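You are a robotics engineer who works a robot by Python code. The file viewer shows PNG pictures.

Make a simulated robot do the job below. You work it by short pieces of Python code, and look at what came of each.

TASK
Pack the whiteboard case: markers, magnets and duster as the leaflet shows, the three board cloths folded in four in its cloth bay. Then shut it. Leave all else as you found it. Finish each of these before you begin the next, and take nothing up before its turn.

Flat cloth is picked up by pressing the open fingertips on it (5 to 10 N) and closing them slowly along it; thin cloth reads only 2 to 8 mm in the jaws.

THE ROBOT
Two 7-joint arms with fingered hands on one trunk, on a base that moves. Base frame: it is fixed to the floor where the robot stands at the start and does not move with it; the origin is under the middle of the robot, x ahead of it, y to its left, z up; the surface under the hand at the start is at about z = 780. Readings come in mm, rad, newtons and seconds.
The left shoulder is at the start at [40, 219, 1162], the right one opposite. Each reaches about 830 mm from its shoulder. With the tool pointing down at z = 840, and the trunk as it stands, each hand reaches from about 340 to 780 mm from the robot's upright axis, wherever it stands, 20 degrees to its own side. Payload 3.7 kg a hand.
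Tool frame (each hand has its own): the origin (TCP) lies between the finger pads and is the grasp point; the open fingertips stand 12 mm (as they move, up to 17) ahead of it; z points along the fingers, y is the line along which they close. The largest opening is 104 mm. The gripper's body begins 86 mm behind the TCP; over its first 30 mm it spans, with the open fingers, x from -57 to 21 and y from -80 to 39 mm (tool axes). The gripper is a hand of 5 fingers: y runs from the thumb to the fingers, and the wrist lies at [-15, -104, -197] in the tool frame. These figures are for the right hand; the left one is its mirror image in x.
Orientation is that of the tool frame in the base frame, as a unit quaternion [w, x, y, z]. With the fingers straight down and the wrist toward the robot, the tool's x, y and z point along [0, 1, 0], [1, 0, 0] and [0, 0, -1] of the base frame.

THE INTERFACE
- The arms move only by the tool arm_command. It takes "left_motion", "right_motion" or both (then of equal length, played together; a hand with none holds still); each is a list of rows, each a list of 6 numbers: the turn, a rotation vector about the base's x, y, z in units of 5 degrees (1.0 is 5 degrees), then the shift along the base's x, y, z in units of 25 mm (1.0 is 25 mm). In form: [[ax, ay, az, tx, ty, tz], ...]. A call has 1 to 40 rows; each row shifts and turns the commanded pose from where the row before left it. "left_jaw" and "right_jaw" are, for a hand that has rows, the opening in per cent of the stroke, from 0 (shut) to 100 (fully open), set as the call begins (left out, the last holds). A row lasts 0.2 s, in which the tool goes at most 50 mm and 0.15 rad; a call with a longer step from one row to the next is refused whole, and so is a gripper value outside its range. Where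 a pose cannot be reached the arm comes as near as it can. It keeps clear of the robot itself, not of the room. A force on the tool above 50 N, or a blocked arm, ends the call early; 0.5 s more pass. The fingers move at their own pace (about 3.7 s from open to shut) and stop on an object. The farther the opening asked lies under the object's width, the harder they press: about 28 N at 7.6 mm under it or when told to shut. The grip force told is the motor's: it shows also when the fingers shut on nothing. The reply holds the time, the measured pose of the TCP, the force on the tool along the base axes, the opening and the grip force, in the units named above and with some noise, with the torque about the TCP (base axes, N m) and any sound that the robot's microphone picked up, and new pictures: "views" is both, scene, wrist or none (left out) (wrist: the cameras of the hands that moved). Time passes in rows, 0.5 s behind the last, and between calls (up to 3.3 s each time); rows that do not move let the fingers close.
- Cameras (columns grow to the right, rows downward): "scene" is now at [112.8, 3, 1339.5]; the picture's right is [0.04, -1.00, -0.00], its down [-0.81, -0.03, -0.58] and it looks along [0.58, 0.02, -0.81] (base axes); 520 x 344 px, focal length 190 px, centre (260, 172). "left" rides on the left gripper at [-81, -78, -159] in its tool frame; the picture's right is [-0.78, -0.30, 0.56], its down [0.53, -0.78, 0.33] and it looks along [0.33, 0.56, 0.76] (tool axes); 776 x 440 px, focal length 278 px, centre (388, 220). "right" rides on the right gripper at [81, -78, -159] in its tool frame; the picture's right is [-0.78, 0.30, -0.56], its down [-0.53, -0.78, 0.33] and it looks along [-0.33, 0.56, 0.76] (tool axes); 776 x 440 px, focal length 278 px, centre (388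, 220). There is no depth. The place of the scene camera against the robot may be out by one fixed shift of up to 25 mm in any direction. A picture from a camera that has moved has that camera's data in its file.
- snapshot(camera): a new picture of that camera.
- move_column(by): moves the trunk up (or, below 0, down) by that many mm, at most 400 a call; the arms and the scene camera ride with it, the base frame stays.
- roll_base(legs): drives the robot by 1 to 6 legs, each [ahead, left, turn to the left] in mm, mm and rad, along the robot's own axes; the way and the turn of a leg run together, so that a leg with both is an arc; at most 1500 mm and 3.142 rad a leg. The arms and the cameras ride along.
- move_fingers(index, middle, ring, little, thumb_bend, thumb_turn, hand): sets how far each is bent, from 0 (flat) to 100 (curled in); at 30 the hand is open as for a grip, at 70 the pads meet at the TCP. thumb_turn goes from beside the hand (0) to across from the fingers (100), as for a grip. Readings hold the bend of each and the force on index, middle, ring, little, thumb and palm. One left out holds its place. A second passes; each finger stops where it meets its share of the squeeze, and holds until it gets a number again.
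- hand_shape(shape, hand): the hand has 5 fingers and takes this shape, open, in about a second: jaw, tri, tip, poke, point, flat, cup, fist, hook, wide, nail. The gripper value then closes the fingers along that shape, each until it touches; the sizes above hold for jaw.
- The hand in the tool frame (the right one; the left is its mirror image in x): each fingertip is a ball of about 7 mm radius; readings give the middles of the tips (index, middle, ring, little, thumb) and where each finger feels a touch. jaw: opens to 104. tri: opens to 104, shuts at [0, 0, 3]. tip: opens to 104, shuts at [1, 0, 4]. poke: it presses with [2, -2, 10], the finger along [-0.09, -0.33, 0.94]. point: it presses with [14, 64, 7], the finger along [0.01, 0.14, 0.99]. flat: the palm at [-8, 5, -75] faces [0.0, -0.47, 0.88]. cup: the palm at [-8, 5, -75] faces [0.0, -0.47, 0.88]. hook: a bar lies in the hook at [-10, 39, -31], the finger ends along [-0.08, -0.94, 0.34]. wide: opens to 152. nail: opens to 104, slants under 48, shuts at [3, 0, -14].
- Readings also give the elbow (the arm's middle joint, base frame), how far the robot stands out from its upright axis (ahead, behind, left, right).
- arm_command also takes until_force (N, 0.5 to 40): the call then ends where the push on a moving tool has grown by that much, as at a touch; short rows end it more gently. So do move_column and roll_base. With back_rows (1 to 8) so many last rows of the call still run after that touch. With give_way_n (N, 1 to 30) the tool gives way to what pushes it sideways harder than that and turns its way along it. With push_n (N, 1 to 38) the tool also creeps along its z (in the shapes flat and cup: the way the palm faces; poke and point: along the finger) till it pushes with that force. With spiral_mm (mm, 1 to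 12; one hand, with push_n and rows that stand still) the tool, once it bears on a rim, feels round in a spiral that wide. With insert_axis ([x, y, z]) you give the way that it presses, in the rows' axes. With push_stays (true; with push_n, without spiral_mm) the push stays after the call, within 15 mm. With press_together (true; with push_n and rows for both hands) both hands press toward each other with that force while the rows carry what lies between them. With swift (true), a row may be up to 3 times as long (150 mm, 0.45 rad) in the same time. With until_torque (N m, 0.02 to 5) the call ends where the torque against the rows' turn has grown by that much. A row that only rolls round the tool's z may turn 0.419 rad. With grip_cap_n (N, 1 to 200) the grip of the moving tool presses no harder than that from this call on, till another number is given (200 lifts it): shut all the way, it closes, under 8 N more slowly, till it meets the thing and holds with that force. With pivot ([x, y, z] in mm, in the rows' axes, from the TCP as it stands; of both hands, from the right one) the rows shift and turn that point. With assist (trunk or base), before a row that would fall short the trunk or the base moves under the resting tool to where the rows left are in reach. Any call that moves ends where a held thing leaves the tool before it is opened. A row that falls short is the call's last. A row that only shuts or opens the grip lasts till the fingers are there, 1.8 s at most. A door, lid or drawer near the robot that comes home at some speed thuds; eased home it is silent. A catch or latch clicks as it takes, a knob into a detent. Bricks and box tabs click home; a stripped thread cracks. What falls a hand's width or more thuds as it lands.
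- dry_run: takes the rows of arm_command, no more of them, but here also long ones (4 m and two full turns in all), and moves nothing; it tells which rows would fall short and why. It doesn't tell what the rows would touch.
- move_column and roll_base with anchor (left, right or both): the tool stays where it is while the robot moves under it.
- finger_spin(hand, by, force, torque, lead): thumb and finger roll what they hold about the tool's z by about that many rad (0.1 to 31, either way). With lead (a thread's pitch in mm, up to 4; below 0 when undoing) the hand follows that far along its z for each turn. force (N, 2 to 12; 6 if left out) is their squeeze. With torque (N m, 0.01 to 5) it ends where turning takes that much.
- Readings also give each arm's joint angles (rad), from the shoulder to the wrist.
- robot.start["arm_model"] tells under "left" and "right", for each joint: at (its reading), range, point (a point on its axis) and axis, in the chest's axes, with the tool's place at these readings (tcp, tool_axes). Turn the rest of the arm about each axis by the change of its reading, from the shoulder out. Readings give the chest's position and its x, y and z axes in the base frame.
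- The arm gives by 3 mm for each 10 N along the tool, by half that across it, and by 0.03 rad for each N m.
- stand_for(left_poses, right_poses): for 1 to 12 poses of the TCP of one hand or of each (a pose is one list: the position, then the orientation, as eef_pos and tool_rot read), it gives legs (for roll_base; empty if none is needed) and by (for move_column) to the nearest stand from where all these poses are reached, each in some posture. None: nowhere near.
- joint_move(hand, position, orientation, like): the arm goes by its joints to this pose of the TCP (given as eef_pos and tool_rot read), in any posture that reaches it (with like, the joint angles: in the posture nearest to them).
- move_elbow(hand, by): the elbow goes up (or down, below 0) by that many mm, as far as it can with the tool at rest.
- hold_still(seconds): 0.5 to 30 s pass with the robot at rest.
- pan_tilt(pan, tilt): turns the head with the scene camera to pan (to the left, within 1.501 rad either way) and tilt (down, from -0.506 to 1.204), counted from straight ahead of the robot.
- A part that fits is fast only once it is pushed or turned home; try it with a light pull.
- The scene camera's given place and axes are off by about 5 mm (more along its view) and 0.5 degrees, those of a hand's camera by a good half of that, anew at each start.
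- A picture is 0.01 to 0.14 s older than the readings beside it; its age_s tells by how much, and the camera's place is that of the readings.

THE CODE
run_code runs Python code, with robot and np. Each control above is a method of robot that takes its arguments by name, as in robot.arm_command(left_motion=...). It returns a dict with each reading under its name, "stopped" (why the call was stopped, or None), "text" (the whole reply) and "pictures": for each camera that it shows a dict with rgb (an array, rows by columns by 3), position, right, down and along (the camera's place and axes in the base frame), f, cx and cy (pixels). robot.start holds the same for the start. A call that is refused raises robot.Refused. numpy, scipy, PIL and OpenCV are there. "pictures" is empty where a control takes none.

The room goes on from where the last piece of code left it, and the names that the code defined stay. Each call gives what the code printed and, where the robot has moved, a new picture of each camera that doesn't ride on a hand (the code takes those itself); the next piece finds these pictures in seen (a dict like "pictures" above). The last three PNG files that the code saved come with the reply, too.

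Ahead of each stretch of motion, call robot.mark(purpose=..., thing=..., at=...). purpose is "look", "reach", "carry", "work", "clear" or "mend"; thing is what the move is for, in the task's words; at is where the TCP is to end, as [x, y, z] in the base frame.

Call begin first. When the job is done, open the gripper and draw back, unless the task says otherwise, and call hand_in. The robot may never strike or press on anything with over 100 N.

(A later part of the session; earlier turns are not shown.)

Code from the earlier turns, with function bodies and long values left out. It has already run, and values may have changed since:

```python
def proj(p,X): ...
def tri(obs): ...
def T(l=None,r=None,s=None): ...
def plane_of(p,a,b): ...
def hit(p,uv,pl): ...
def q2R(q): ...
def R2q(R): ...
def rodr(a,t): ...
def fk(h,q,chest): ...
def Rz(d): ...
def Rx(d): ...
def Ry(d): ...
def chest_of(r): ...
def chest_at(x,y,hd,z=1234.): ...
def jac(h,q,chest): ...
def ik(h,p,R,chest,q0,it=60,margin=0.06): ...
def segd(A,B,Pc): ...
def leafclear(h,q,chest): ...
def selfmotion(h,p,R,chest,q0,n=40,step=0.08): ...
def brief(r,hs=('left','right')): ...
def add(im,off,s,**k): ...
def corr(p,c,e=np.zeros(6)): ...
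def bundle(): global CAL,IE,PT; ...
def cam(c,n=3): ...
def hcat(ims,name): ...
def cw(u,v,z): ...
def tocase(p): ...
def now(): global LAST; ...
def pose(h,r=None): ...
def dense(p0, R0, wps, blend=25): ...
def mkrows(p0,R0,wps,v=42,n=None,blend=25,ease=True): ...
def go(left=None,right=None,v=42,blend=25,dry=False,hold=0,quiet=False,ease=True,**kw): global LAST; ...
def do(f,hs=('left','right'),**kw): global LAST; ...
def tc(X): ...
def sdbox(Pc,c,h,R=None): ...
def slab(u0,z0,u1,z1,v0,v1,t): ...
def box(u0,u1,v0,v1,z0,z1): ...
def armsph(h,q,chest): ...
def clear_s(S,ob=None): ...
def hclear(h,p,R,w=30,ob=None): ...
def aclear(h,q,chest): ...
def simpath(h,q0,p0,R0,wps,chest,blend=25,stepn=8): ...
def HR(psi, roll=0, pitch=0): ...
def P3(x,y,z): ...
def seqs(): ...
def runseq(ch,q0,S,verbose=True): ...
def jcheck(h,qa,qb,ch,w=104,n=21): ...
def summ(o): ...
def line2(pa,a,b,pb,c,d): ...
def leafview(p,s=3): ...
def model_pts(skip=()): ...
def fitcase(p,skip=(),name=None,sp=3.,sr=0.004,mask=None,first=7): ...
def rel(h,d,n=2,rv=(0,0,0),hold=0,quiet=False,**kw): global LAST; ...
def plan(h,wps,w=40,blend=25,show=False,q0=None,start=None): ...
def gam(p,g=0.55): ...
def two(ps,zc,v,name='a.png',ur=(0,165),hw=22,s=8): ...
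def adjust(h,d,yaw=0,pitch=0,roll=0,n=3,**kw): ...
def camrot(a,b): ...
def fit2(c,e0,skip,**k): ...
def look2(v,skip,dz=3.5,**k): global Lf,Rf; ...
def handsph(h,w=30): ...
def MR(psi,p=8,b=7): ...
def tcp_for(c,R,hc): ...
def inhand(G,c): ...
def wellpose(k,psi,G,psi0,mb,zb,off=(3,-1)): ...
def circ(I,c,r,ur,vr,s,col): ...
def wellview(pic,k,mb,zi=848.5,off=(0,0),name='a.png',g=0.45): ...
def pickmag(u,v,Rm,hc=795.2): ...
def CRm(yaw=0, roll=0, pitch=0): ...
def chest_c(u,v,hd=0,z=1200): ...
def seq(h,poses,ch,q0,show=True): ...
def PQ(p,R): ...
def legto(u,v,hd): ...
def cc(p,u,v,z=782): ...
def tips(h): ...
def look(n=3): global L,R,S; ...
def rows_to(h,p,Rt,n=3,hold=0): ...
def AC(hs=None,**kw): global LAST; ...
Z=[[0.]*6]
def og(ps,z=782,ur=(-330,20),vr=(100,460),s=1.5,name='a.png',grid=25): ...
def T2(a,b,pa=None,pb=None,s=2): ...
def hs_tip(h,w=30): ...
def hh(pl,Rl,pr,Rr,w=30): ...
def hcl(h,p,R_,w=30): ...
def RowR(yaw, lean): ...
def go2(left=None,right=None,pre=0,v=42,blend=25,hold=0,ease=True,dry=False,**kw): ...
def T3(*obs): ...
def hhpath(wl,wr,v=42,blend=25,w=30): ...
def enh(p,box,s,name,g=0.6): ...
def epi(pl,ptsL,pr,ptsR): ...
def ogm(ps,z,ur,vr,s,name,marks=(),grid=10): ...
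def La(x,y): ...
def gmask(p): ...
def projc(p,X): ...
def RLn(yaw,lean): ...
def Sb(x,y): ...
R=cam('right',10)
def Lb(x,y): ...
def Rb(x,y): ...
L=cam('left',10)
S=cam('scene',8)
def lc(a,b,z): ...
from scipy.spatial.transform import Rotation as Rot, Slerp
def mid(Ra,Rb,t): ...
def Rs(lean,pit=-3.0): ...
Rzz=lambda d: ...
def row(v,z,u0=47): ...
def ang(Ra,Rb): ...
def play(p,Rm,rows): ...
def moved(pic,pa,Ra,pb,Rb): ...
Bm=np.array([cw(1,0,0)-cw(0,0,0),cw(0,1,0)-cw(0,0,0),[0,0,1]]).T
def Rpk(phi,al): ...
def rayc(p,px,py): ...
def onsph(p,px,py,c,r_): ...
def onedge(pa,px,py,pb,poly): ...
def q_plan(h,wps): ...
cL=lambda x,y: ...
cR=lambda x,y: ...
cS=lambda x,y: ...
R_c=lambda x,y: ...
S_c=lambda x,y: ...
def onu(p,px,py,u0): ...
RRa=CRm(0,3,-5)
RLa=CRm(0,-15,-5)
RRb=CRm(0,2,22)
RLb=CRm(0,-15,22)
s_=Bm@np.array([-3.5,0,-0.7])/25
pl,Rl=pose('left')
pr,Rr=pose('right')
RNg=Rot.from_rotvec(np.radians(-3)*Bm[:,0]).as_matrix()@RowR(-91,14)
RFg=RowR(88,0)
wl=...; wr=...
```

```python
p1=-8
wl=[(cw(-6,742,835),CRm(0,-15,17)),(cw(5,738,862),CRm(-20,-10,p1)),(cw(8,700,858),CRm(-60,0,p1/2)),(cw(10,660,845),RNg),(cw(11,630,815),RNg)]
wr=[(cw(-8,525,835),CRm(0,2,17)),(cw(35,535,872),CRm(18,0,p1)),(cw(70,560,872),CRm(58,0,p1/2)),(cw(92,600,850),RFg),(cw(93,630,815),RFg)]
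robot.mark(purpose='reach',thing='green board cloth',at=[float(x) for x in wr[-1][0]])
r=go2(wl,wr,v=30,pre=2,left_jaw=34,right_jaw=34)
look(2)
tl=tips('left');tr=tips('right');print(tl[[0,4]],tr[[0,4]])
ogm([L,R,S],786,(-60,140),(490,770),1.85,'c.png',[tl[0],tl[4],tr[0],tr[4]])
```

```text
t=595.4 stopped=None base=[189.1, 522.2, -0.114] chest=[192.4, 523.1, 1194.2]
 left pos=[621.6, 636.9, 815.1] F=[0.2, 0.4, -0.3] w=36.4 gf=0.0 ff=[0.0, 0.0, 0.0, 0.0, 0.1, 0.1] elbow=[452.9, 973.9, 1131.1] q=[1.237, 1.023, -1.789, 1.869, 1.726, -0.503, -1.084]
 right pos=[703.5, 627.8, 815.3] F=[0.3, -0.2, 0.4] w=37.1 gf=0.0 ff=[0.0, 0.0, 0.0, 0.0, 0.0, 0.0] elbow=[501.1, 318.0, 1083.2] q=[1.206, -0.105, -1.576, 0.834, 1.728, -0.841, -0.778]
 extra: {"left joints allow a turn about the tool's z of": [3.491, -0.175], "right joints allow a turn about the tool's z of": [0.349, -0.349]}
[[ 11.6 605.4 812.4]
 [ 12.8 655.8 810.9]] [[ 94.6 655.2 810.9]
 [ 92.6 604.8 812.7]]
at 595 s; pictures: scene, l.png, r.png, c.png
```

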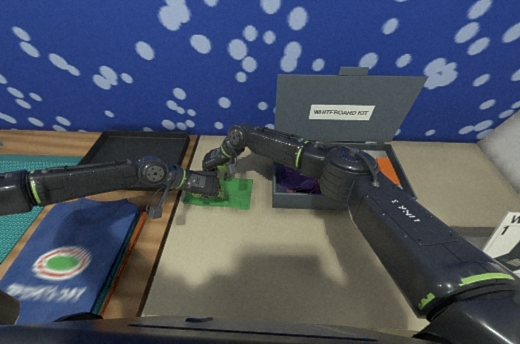

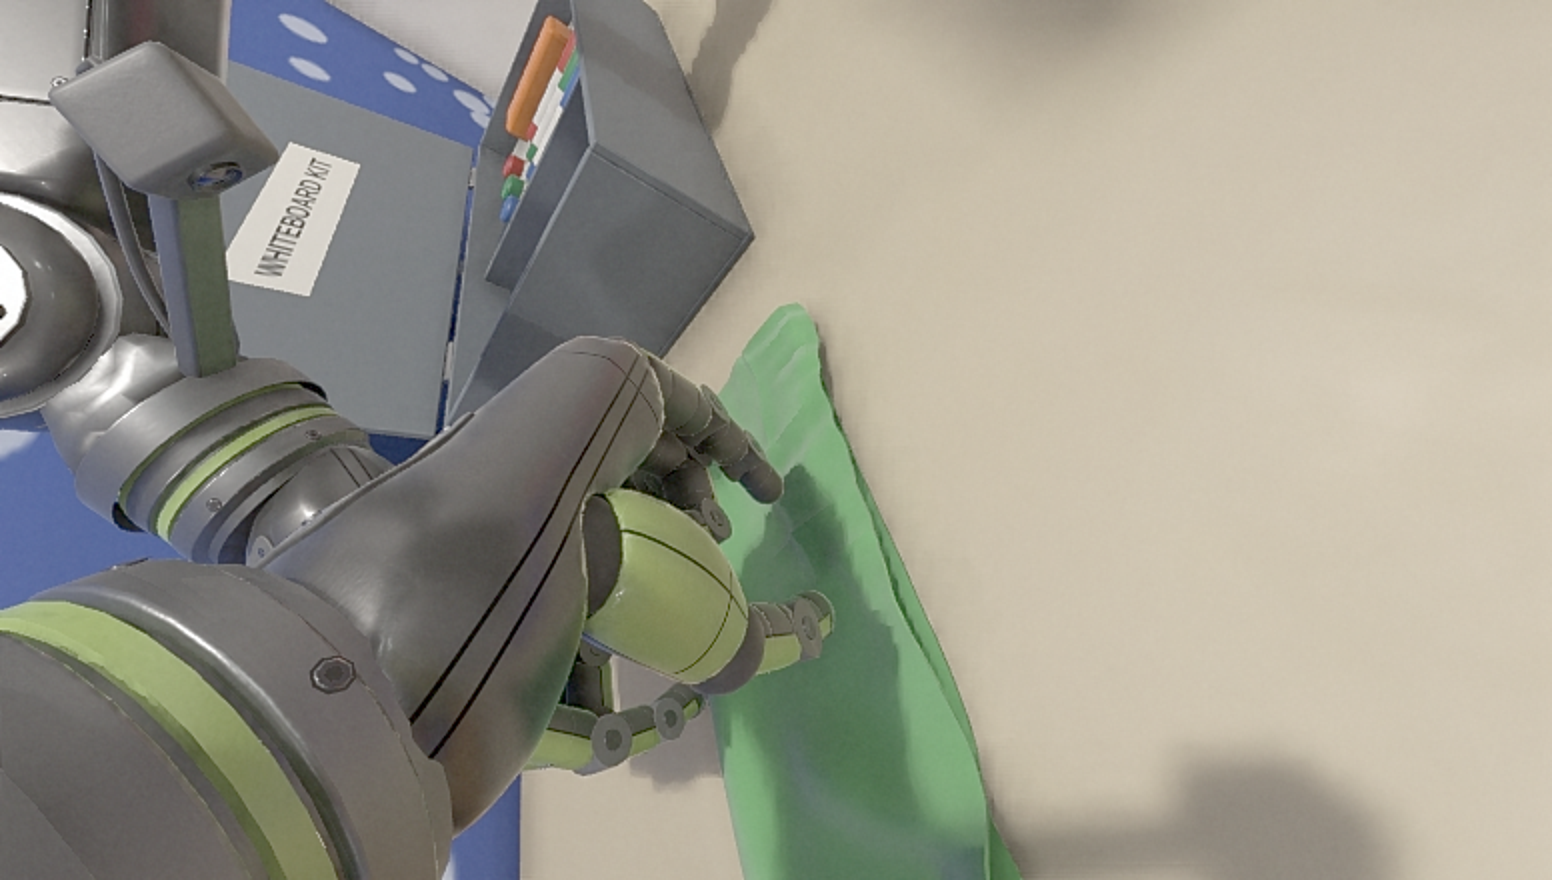

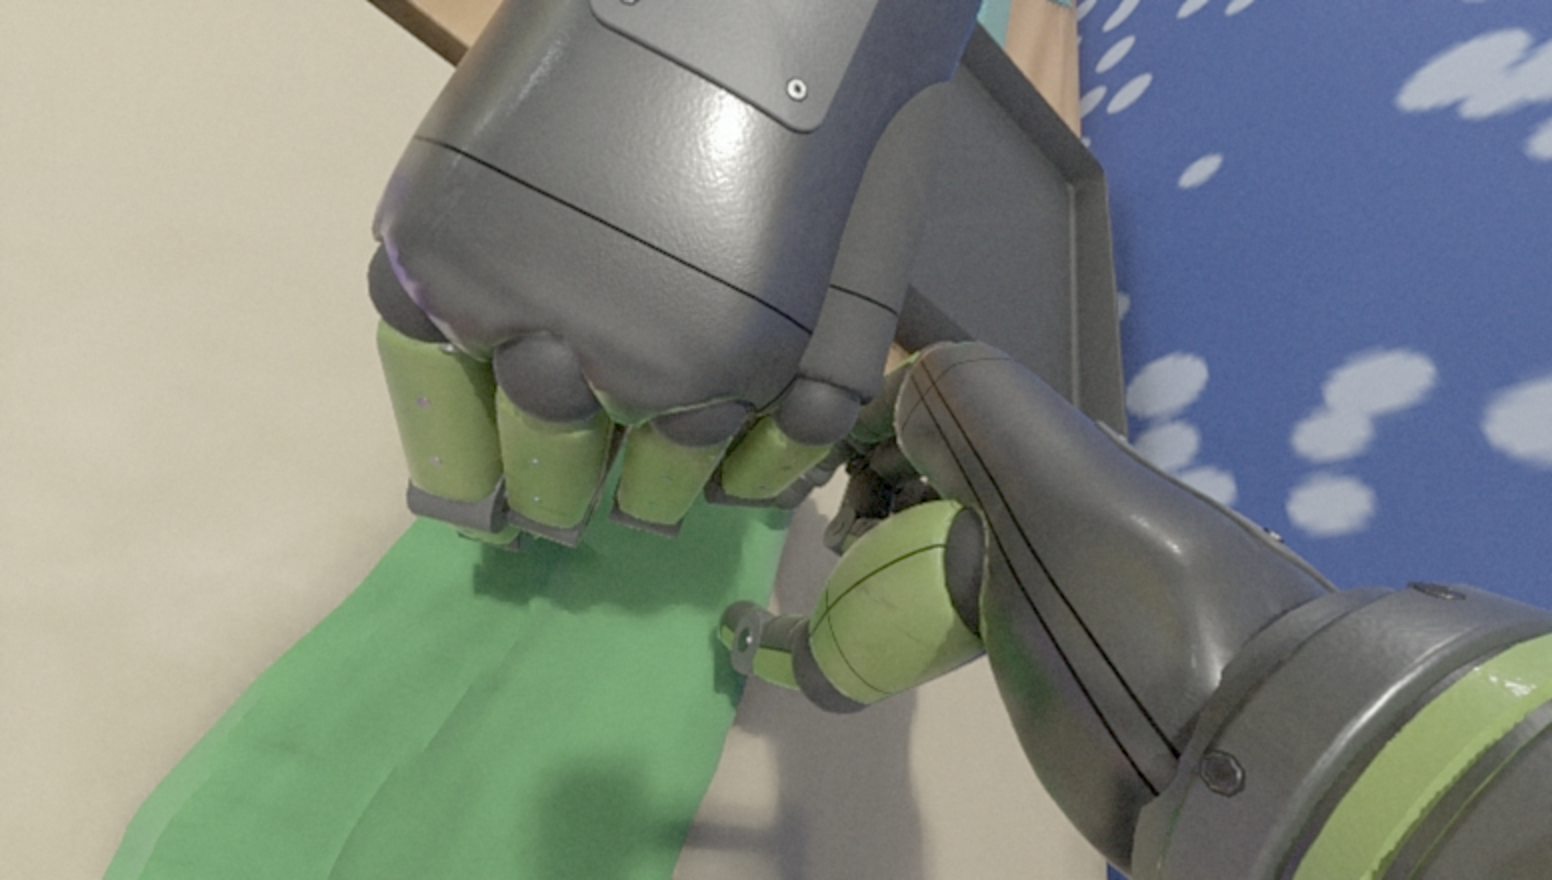

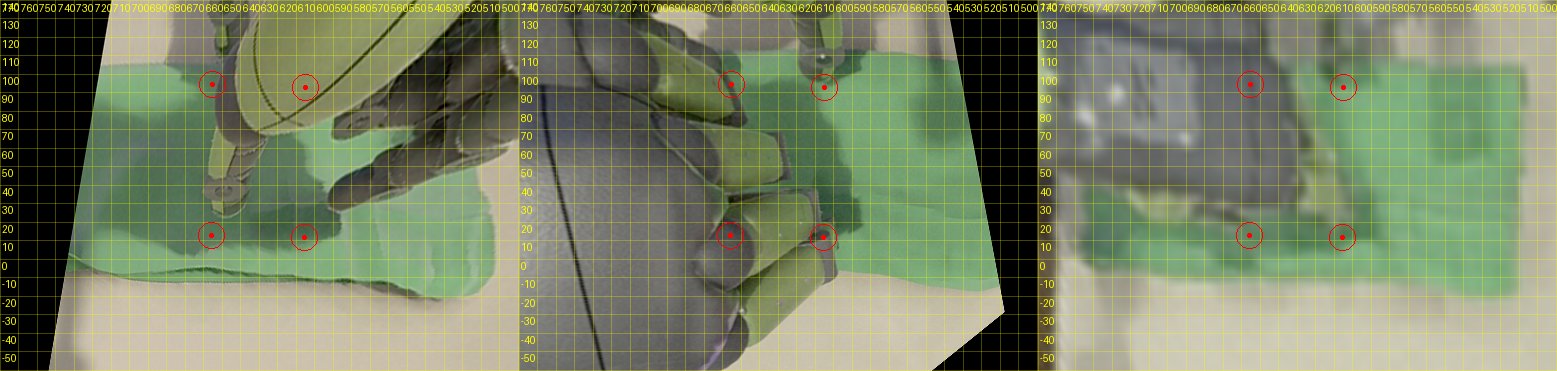

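```python
robot.mark(purpose='work',thing='green board cloth',at=[float(x) for x in cw(95,630,792)])
dl=Bm@np.array([0.5,-0.3,-8])/25;dr=Bm@np.array([1.0,0,-8])/25
r=AC(left_motion=[[0,0,0,*map(float,dl)]]*2+Z*4,right_motion=[[0,0,0,*map(float,dr)]]*2+Z*4,push_n=5.5)
print(tips('left')[[0,4]],tips('right')[[0,4]])
r=AC(left_motion=Z*2,right_motion=Z*2,push_n=5,left_jaw=6,right_jaw=6,grip_cap_n=10)
r=AC(left_motion=Z*3,right_motion=Z*3,push_n=3,left_jaw=0,right_jaw=0,grip_cap_n=5)
pl,Rl=pose('left');pr,Rr=pose('right')
r=go2([(pl+[0,0,50],Rl)],[(pr+[0,0,50],Rr)],v=10)
look(2)
tl=tips('left');tr=tips('right');print(tl[[0,4]],tr[[0,4]])
```

```text
t=597.1 stopped=None base=[189.1, 522.2, -0.114] chest=[190.8, 523.1, 1194.4]
 left pos=[625.0, 635.6, 793.2] F=[-0.4, 1.6, 5.0] w=36.4 gf=0.0 ff=[0.0, 0.0, 0.1, 0.0, 1.3, 0.0] elbow=[457.0, 966.0, 1119.0] q=[1.185, 0.986, -1.782, 1.806, 1.74, -0.478, -1.133]
 right pos=[705.6, 628.0, 791.5] F=[-0.3, -0.3, 6.2] w=33.2 gf=2.8 ff=[0.1, 0.0, 0.0, 0.0, 0.1, 0.0] elbow=[494.0, 333.0, 1070.2] q=[1.155, -0.147, -1.555, 0.724, 1.735, -0.834, -0.871]
 extra: {'left_mean force': [-0.36, 1.05, 3.81], 'left_touch': [None, None, None, None, [-2.7, -29.4, 11.9]], 'right_mean force': [-0.23, -0.25, 4.07], "left joints allow a turn about the tool's z of": [1.92, -0.175], "right joints allow a turn about the tool's z of": [0.175, -0.175]}
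[[ 15.2 604.5 790.4]
 [ 16.3 654.9 789.1]] [[ 95.  652.1 787.9]
 [ 93.9 611.6 789.8]]
t=599.2 stopped=None base=[189.1, 522.2, -0.114] chest=[191.0, 523.1, 1194.4]
 left pos=[624.8, 635.2, 791.0] F=[0.1, 1.0, 4.3] w=12.2 gf=10.2 ff=[0.0, 0.0, 0.1, 0.0, 0.3, 0.1] elbow=[457.0, 966.0, 1117.0] q=[1.176, 0.984, -1.778, 1.801, 1.749, -0.473, -1.147]
 right pos=[705.8, 628.2, 790.3] F=[-0.2, 0.7, 5.3] w=16.4 gf=10.1 ff=[0.1, 0.0, 0.0, 0.0, 0.0, 0.0] elbow=[494.0, 332.9, 1068.9] q=[1.152, -0.15, -1.553, 0.719, 1.735, -0.834, -0.874]
 extra: {'left_mean force': [-0.1, 0.93, 4.22], 'left_touch': [None, None, None, None, [-3.8, -9.8, 10.4]], 'right_mean force': [-0.25, 0.71, 4.92], "left joints allow a turn about the tool's z of": [1.745, -0.175], "right joints allow a turn about the tool's z of": [0.175, -0.175]}
t=600.3 stopped=None base=[189.2, 522.2, -0.114] chest=[191.2, 522.9, 1194.3]
 left pos=[624.8, 635.3, 791.4] F=[-0.3, 0.2, 2.7] w=10.1 gf=4.5 ff=[0.1, 0.1, 0.0, 0.0, 0.0, 0.1] elbow=[457.0, 966.0, 1117.0] q=[1.176, 0.984, -1.777, 1.801, 1.751, -0.475, -1.148]
 right pos=[705.3, 627.8, 791.2] F=[0.0, 0.4, 3.9] w=11.5 gf=4.9 ff=[0.0, 0.0, 0.0, 0.0, 0.1, 0.0] elbow=[493.8, 332.1, 1069.9] q=[1.155, -0.145, -1.555, 0.73, 1.731, -0.834, -0.867]
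 extra: {'left_mean force': [-0.08, 0.53, 3.97], 'right_mean force': [-0.49, 0.37, 4.26], "left joints allow a turn about the tool's z of": [1.92, -0.175], "right joints allow a turn about the tool's z of": [0.175, -0.175]}
t=602.2 stopped=None base=[189.1, 522.2, -0.114] chest=[192.4, 523.1, 1194.2]
 left pos=[625.4, 635.8, 839.9] F=[0.5, 0.5, -0.5] w=8.8 gf=5.2 ff=[0.0, 0.1, 0.0, 0.0, 0.0, 0.0] elbow=[450.1, 977.9, 1138.0] q=[1.265, 1.044, -1.742, 1.904, 1.721, -0.564, -1.042]
 right pos=[705.3, 626.9, 839.4] F=[-0.1, -0.2, 0.1] w=11.9 gf=5.2 ff=[0.1, 0.0, 0.0, 0.1, 0.0, 0.1] elbow=[504.0, 310.9, 1093.1] q=[1.237, -0.082, -1.545, 0.89, 1.696, -0.88, -0.726]
 extra: {"left joints allow a turn about the tool's z of": [1.92, -0.175], "right joints allow a turn about the tool's z of": [1.745, -0.349]}
[[ 14.8 621.9 836.6]
 [ 15.3 637.1 838.7]] [[ 95.5 640.3 836.3]
 [ 94.4 622.  838.4]]
at 602 s; pictures: scene, l.png, r.png
```

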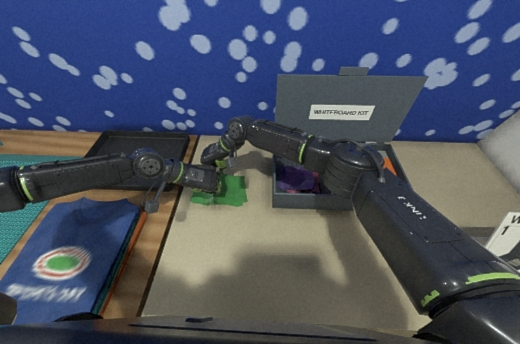

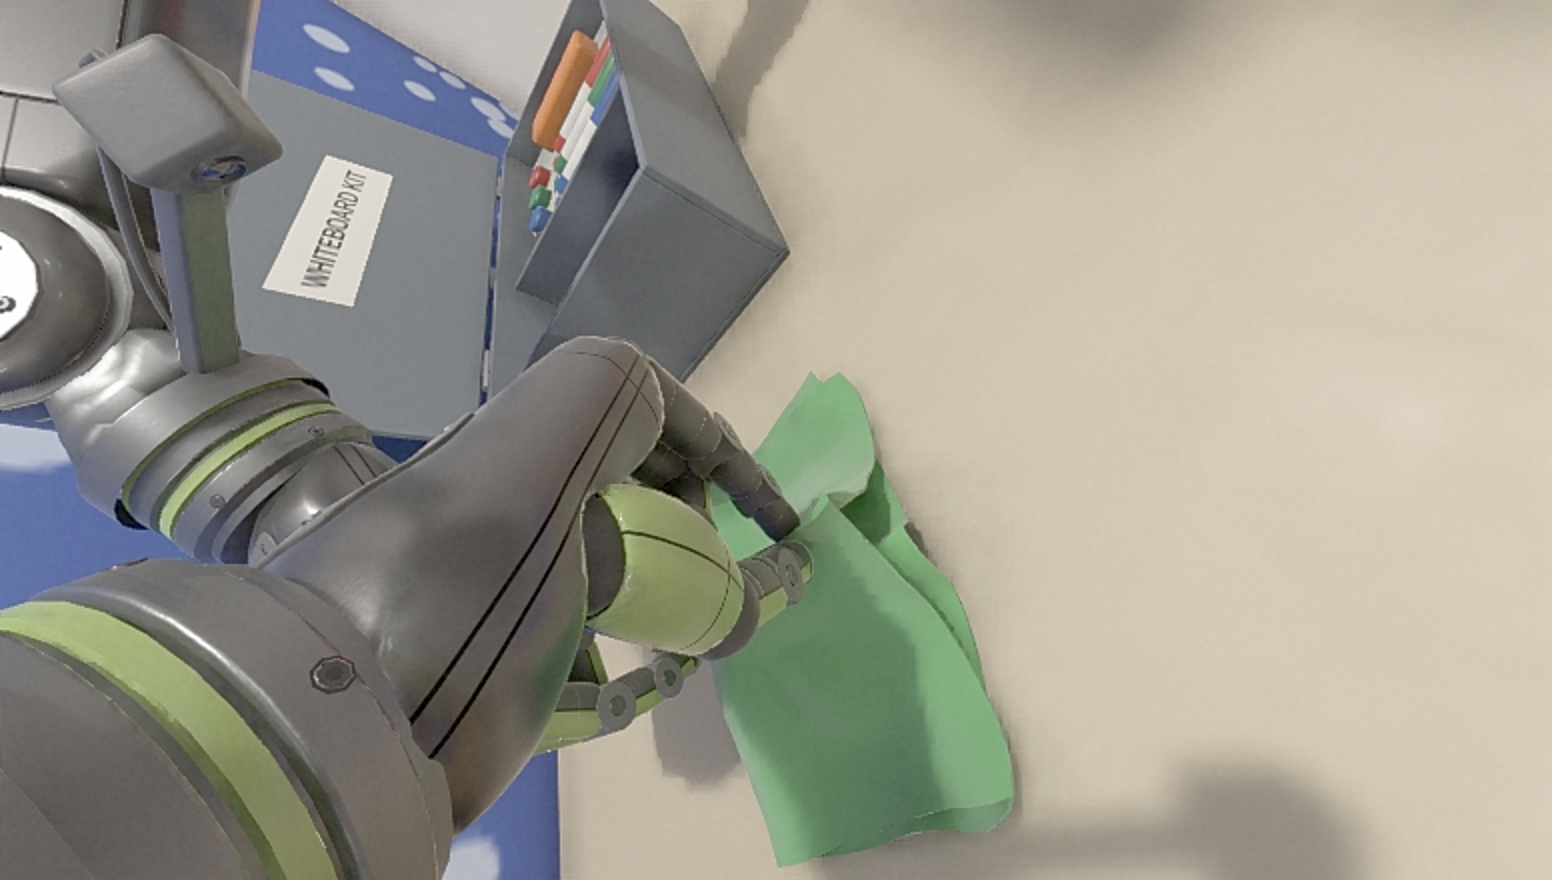

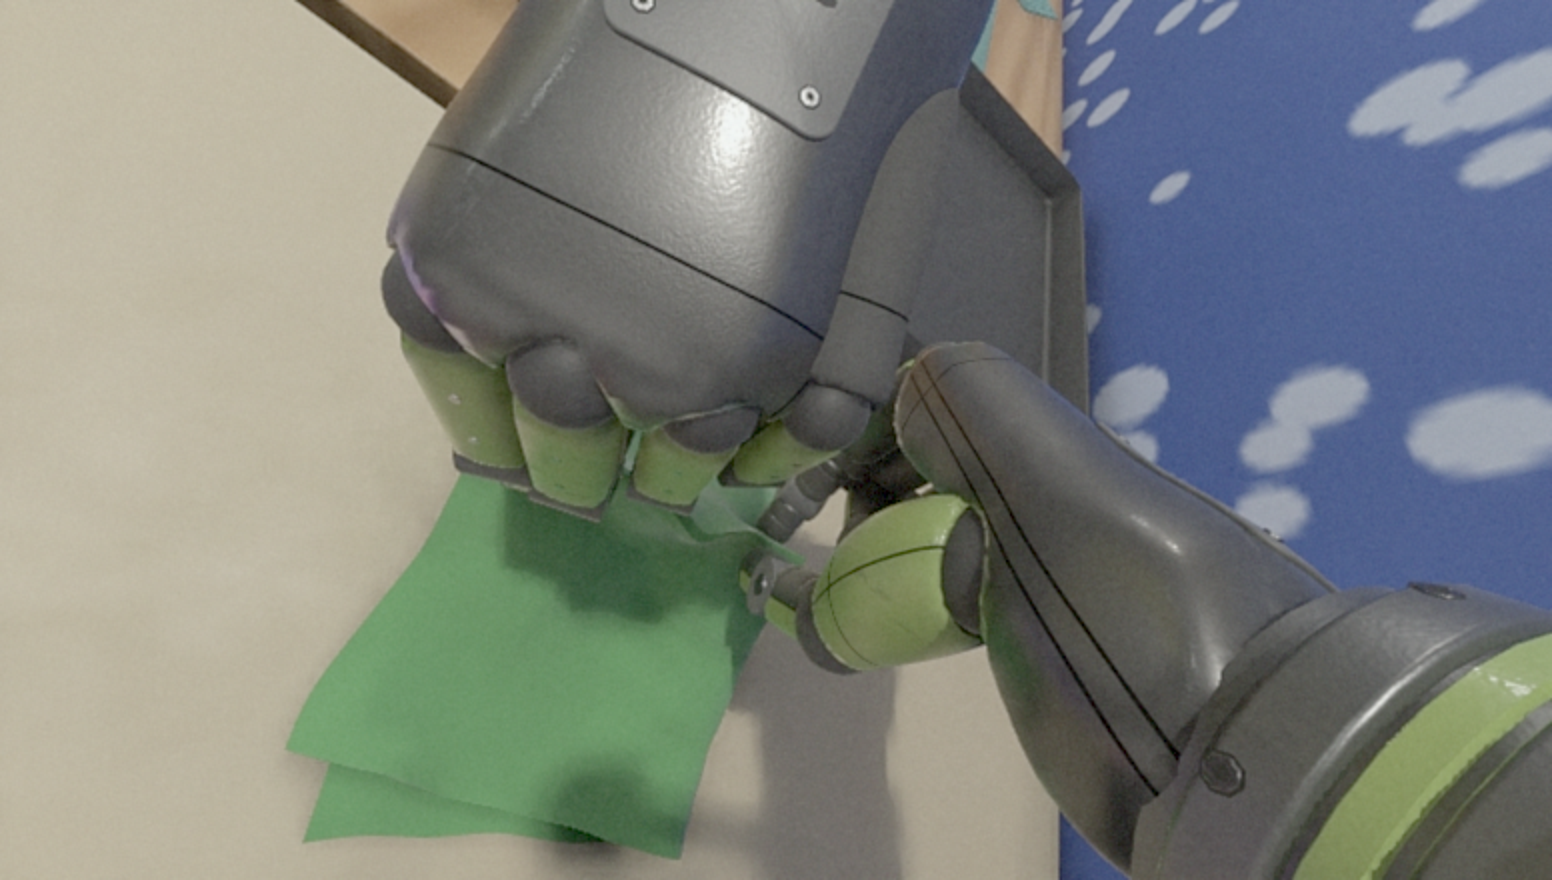

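```python
look(3)
enh(L,(360,170,530,440),4.5,'a.png',0.8)
enh(S,(180,155,260,220),15,'b.png',1.0)
enh(R,(120,220,420,440),4.5,'c.png',0.8)
```

```text
at 602 s; pictures: a.png, b.png, c.png
```

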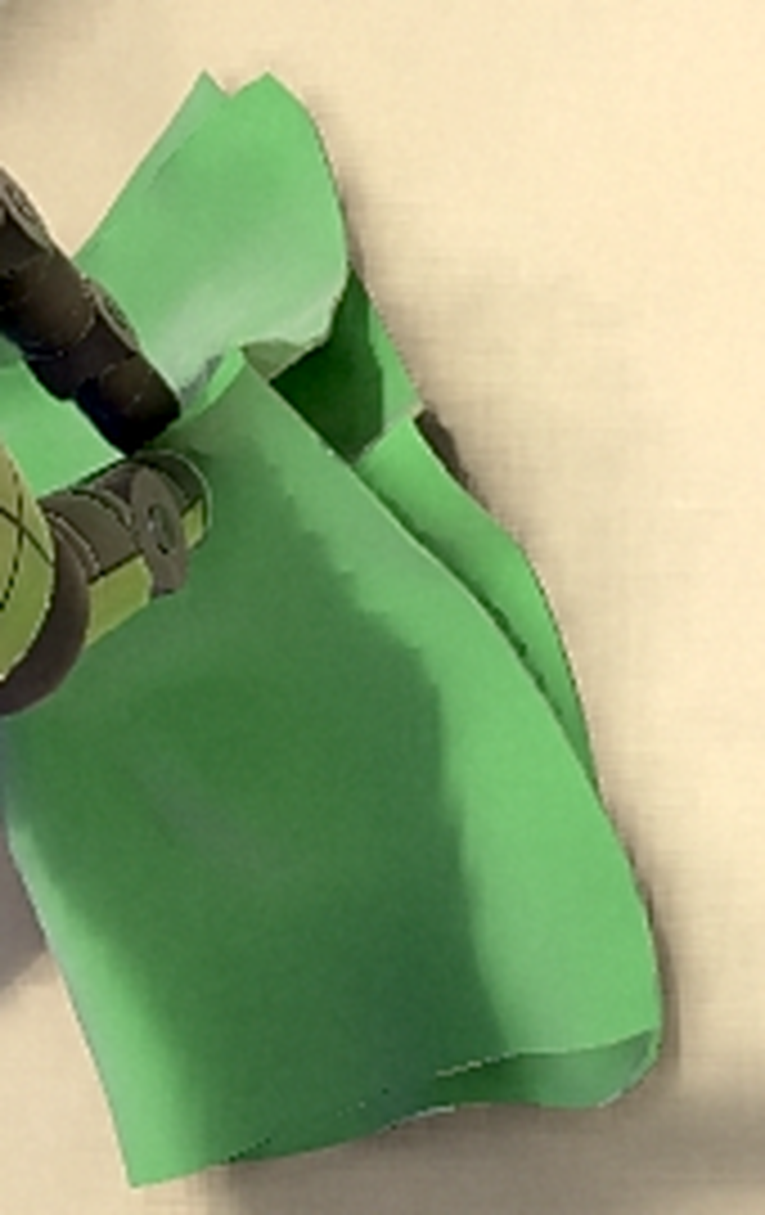

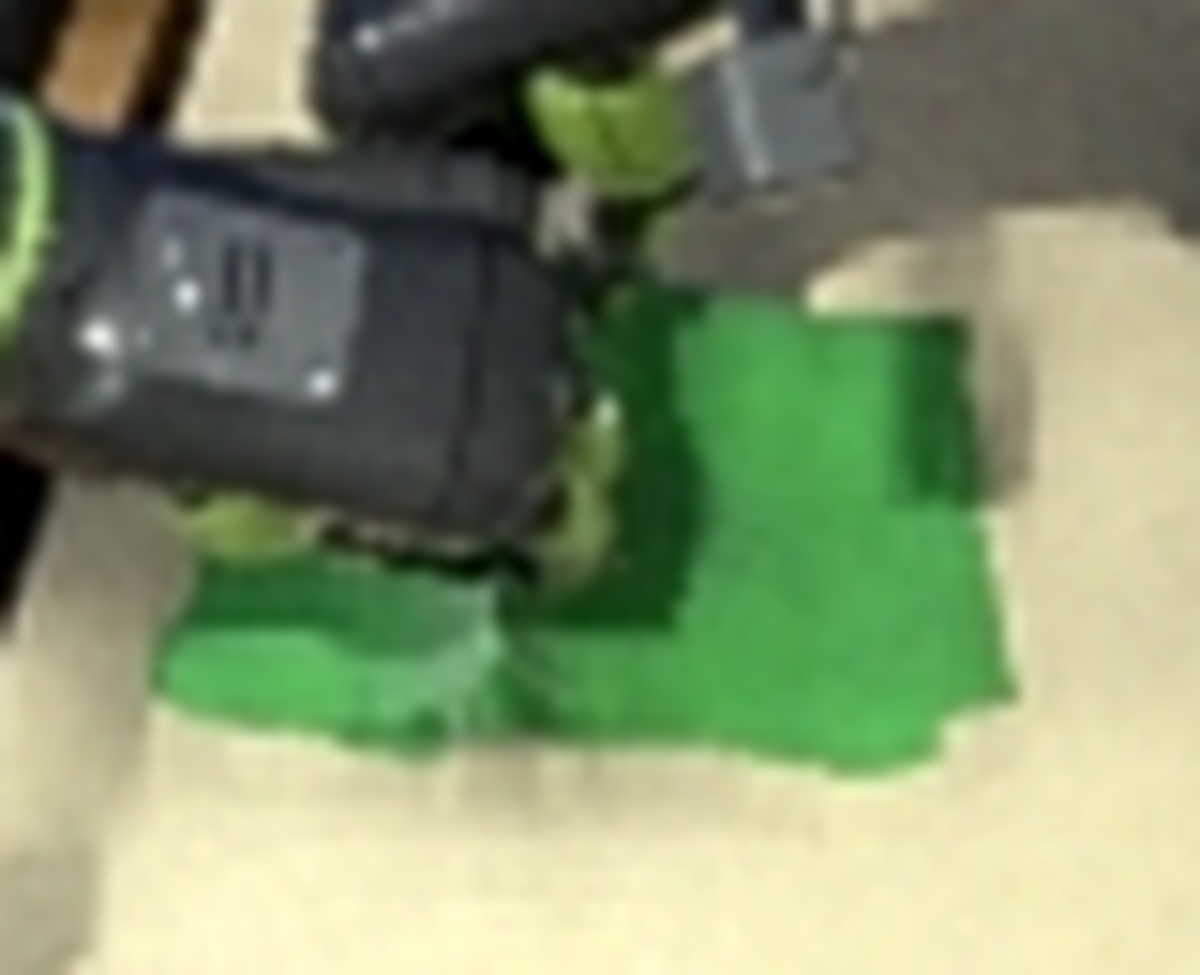

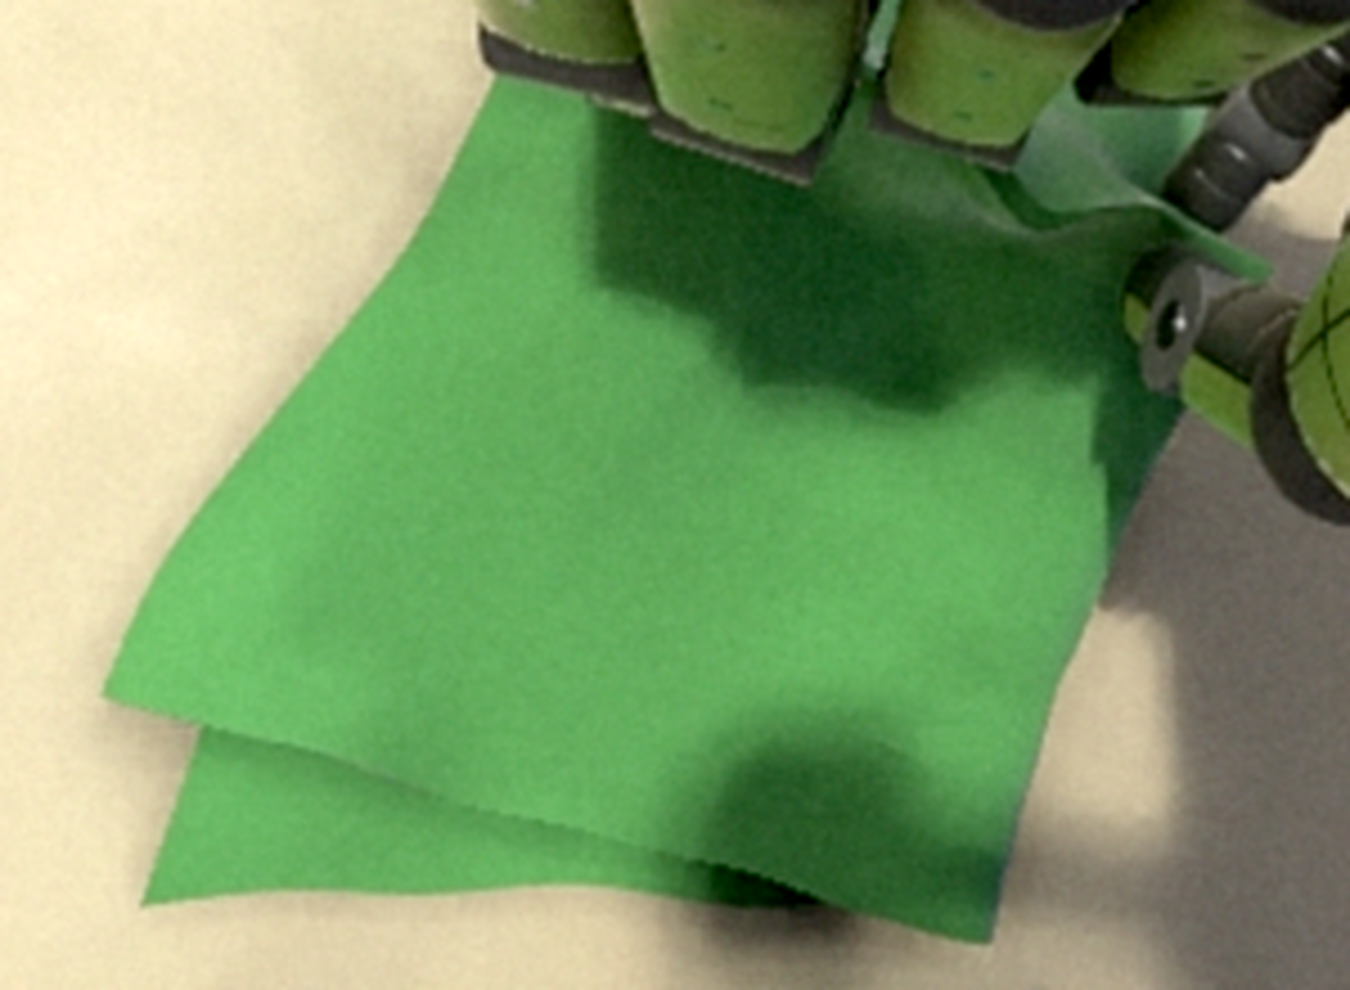

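```python
pl,Rl=pose('left');pr,Rr=pose('right')
a=tc(pl);b=tc(pr);print(a,b)
wl=[(cw(a[0],a[1],822),Rl),(cw(a[0]-1,a[1],806),Rl)];wr=[(cw(b[0],b[1],824),Rr),(cw(b[0]-1,b[1],815),Rr)]
print(hh(*wl[-1],*wr[-1],w=34))
robot.mark(purpose='mend',thing='green board cloth',at=[float(x) for x in wl[-1][0]])
r=go2(wl,wr,v=7,pre=2,left_jaw=34)
look(3)
tl=tips('left');tr=tips('right');print(tl[[0,4]],tr[[0,4]])
enh(L,(350,150,530,440),4.2,'a.png',0.8)
ogm([L,R,S],786,(-60,140),(490,770),1.85,'c.png',[tl[0],tl[4],tr[0],tr[4]])
```

```text
[ 15.2 629.6 839.9] [ 95.6 629.8 839.4]
(21.4, 9, 10)
t=605.3 stopped=None base=[189.2, 522.2, -0.114] chest=[192.5, 523.2, 1194.2]
 left pos=[623.5, 635.5, 806.3] F=[0.4, 0.3, -0.3] w=35.0 gf=0.1 ff=[0.1, 0.0, 0.0, 0.1, 0.1, 0.0] elbow=[453.0, 970.8, 1122.2] q=[1.187, 1.009, -1.747, 1.845, 1.717, -0.51, -1.098]
 right pos=[705.2, 626.9, 814.8] F=[-0.2, -0.1, 0.1] w=11.9 gf=5.1 ff=[0.0, 0.1, 0.1, 0.0, 0.1, 0.0] elbow=[498.8, 319.1, 1079.0] q=[1.19, -0.106, -1.538, 0.826, 1.691, -0.86, -0.784]
 extra: {"left joints allow a turn about the tool's z of": [1.745, -0.175], "right joints allow a turn about the tool's z of": [0.349, -0.349]}
[[ 13.8 604.3 803.8]
 [ 14.8 654.4 801.8]] [[ 94.8 638.6 811.3]
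 [ 94.3 622.  813.8]]
at 605 s; pictures: scene, r.png, a.png, c.png
```

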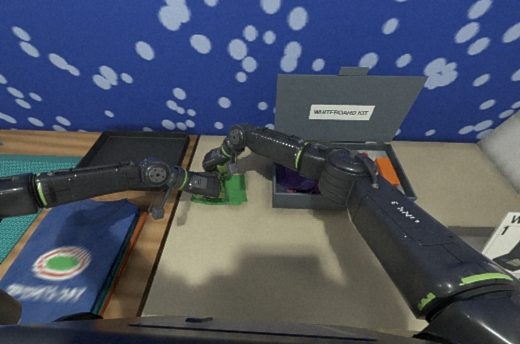

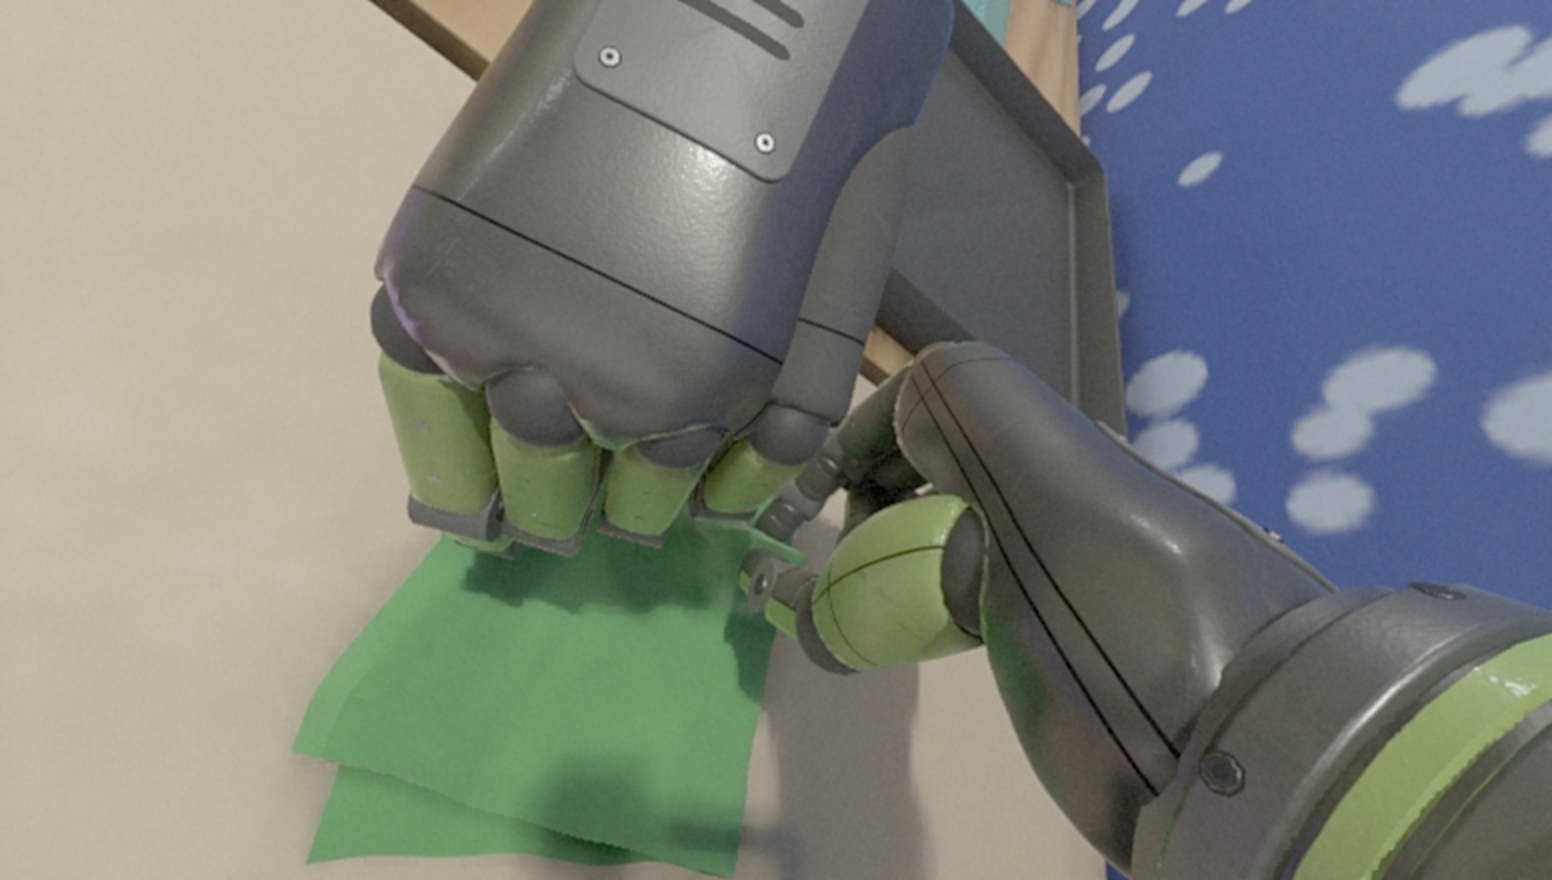

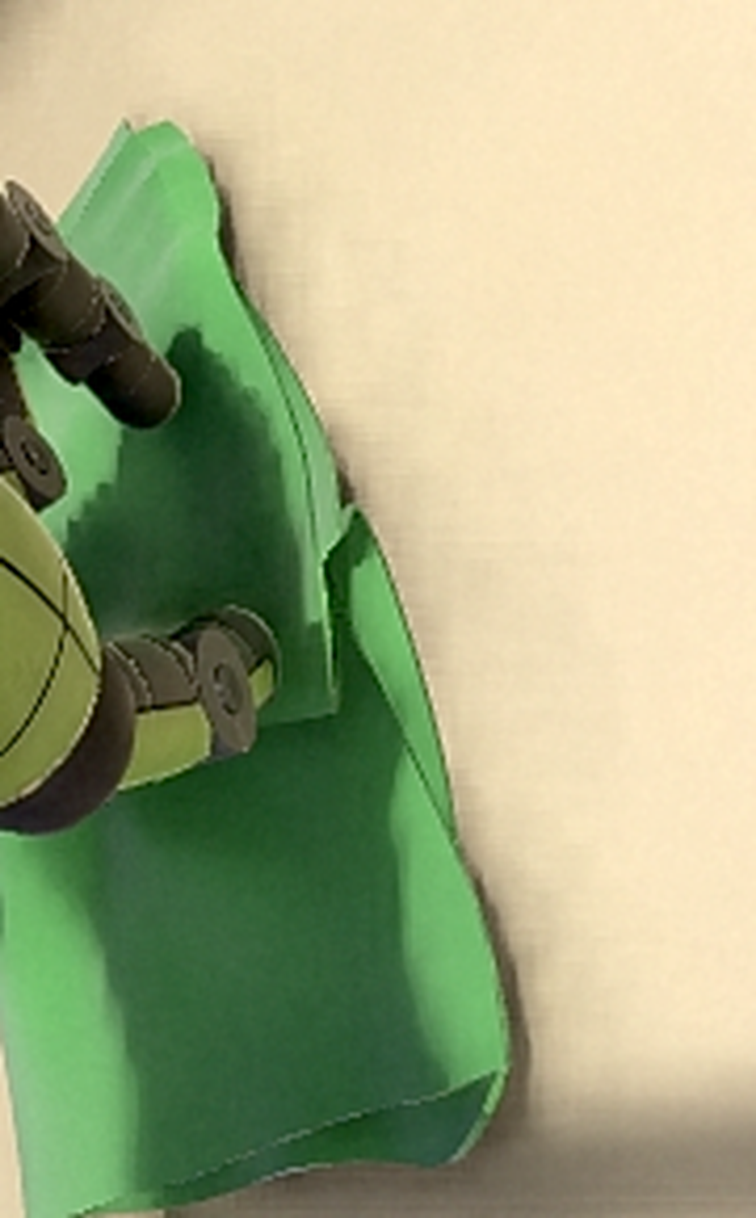

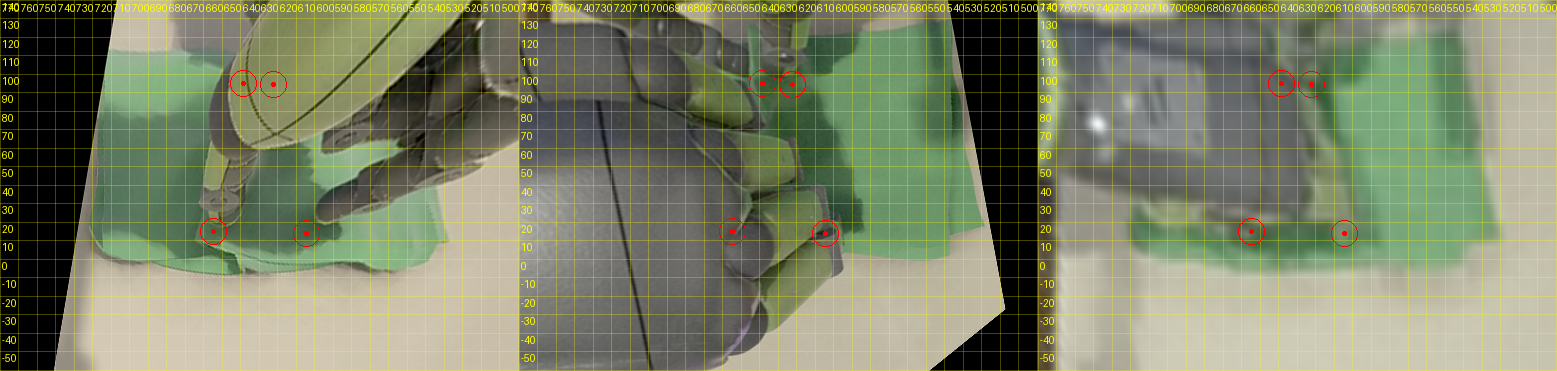

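```python
pl,Rl=pose('left');pr,Rr=pose('right')
wl=[(cw(18,637,806),Rl),(cw(18,637,796.5),Rl)]
print(hh(*wl[-1],pr,Rr,w=54))
r=go2(wl,None,v=5,pre=1,blend=2,left_jaw=52)
print(tips('left')[[0,4]])
dl=Bm@np.array([0,-1.7,0])/25
r=AC(left_motion=[[0,0,0,*map(float,dl)]]*3+Z*2,left_jaw=20)
look(2)
tl=tips('left');tr=tips('right');print(tl[[0,4]],tr[[0,4]])
enh(L,(350,150,530,440),4.2,'a.png',0.8)
```

```text
(21.3, 6, 4)
t=607.4 stopped=None base=[189.2, 522.2, -0.114] chest=[192.4, 523.2, 1194.6]
 left pos=[629.5, 643.0, 796.6] F=[0.4, 0.5, -0.3] w=53.5 gf=0.2 ff=[0.0, 0.1, 0.1, 0.1, 0.0, 0.0] elbow=[452.9, 969.9, 1121.0] q=[1.18, 1.004, -1.763, 1.798, 1.787, -0.497, -1.187]
 extra: {"left joints allow a turn about the tool's z of": [1.745, -0.175]}
[[ 18.8 603.3 794.3]
 [ 19.2 672.4 792.5]]
t=608.9 stopped=None base=[189.2, 522.2, -0.114] chest=[192.4, 523.1, 1194.6]
 left pos=[628.6, 638.1, 796.6] F=[0.3, 0.4, -0.4] w=17.5 gf=1.4 ff=[0.0, 0.0, 0.1, 0.1, 0.1, 0.1] elbow=[456.0, 967.9, 1120.0] q=[1.185, 0.993, -1.766, 1.801, 1.766, -0.492, -1.161]
 extra: {'left_mean force': [0.43, 0.42, -0.41], 'right_mean force': [-0.14, -0.02, 0.24], "left joints allow a turn about the tool's z of": [1.571, -0.175]}
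[[ 17.7 622.3 793.7]
 [ 18.9 646.8 794.2]] [[ 93.9 638.5 811.1]
 [ 93.4 621.9 813.6]]
at 609 s; pictures: scene, l.png, r.png, a.png
```

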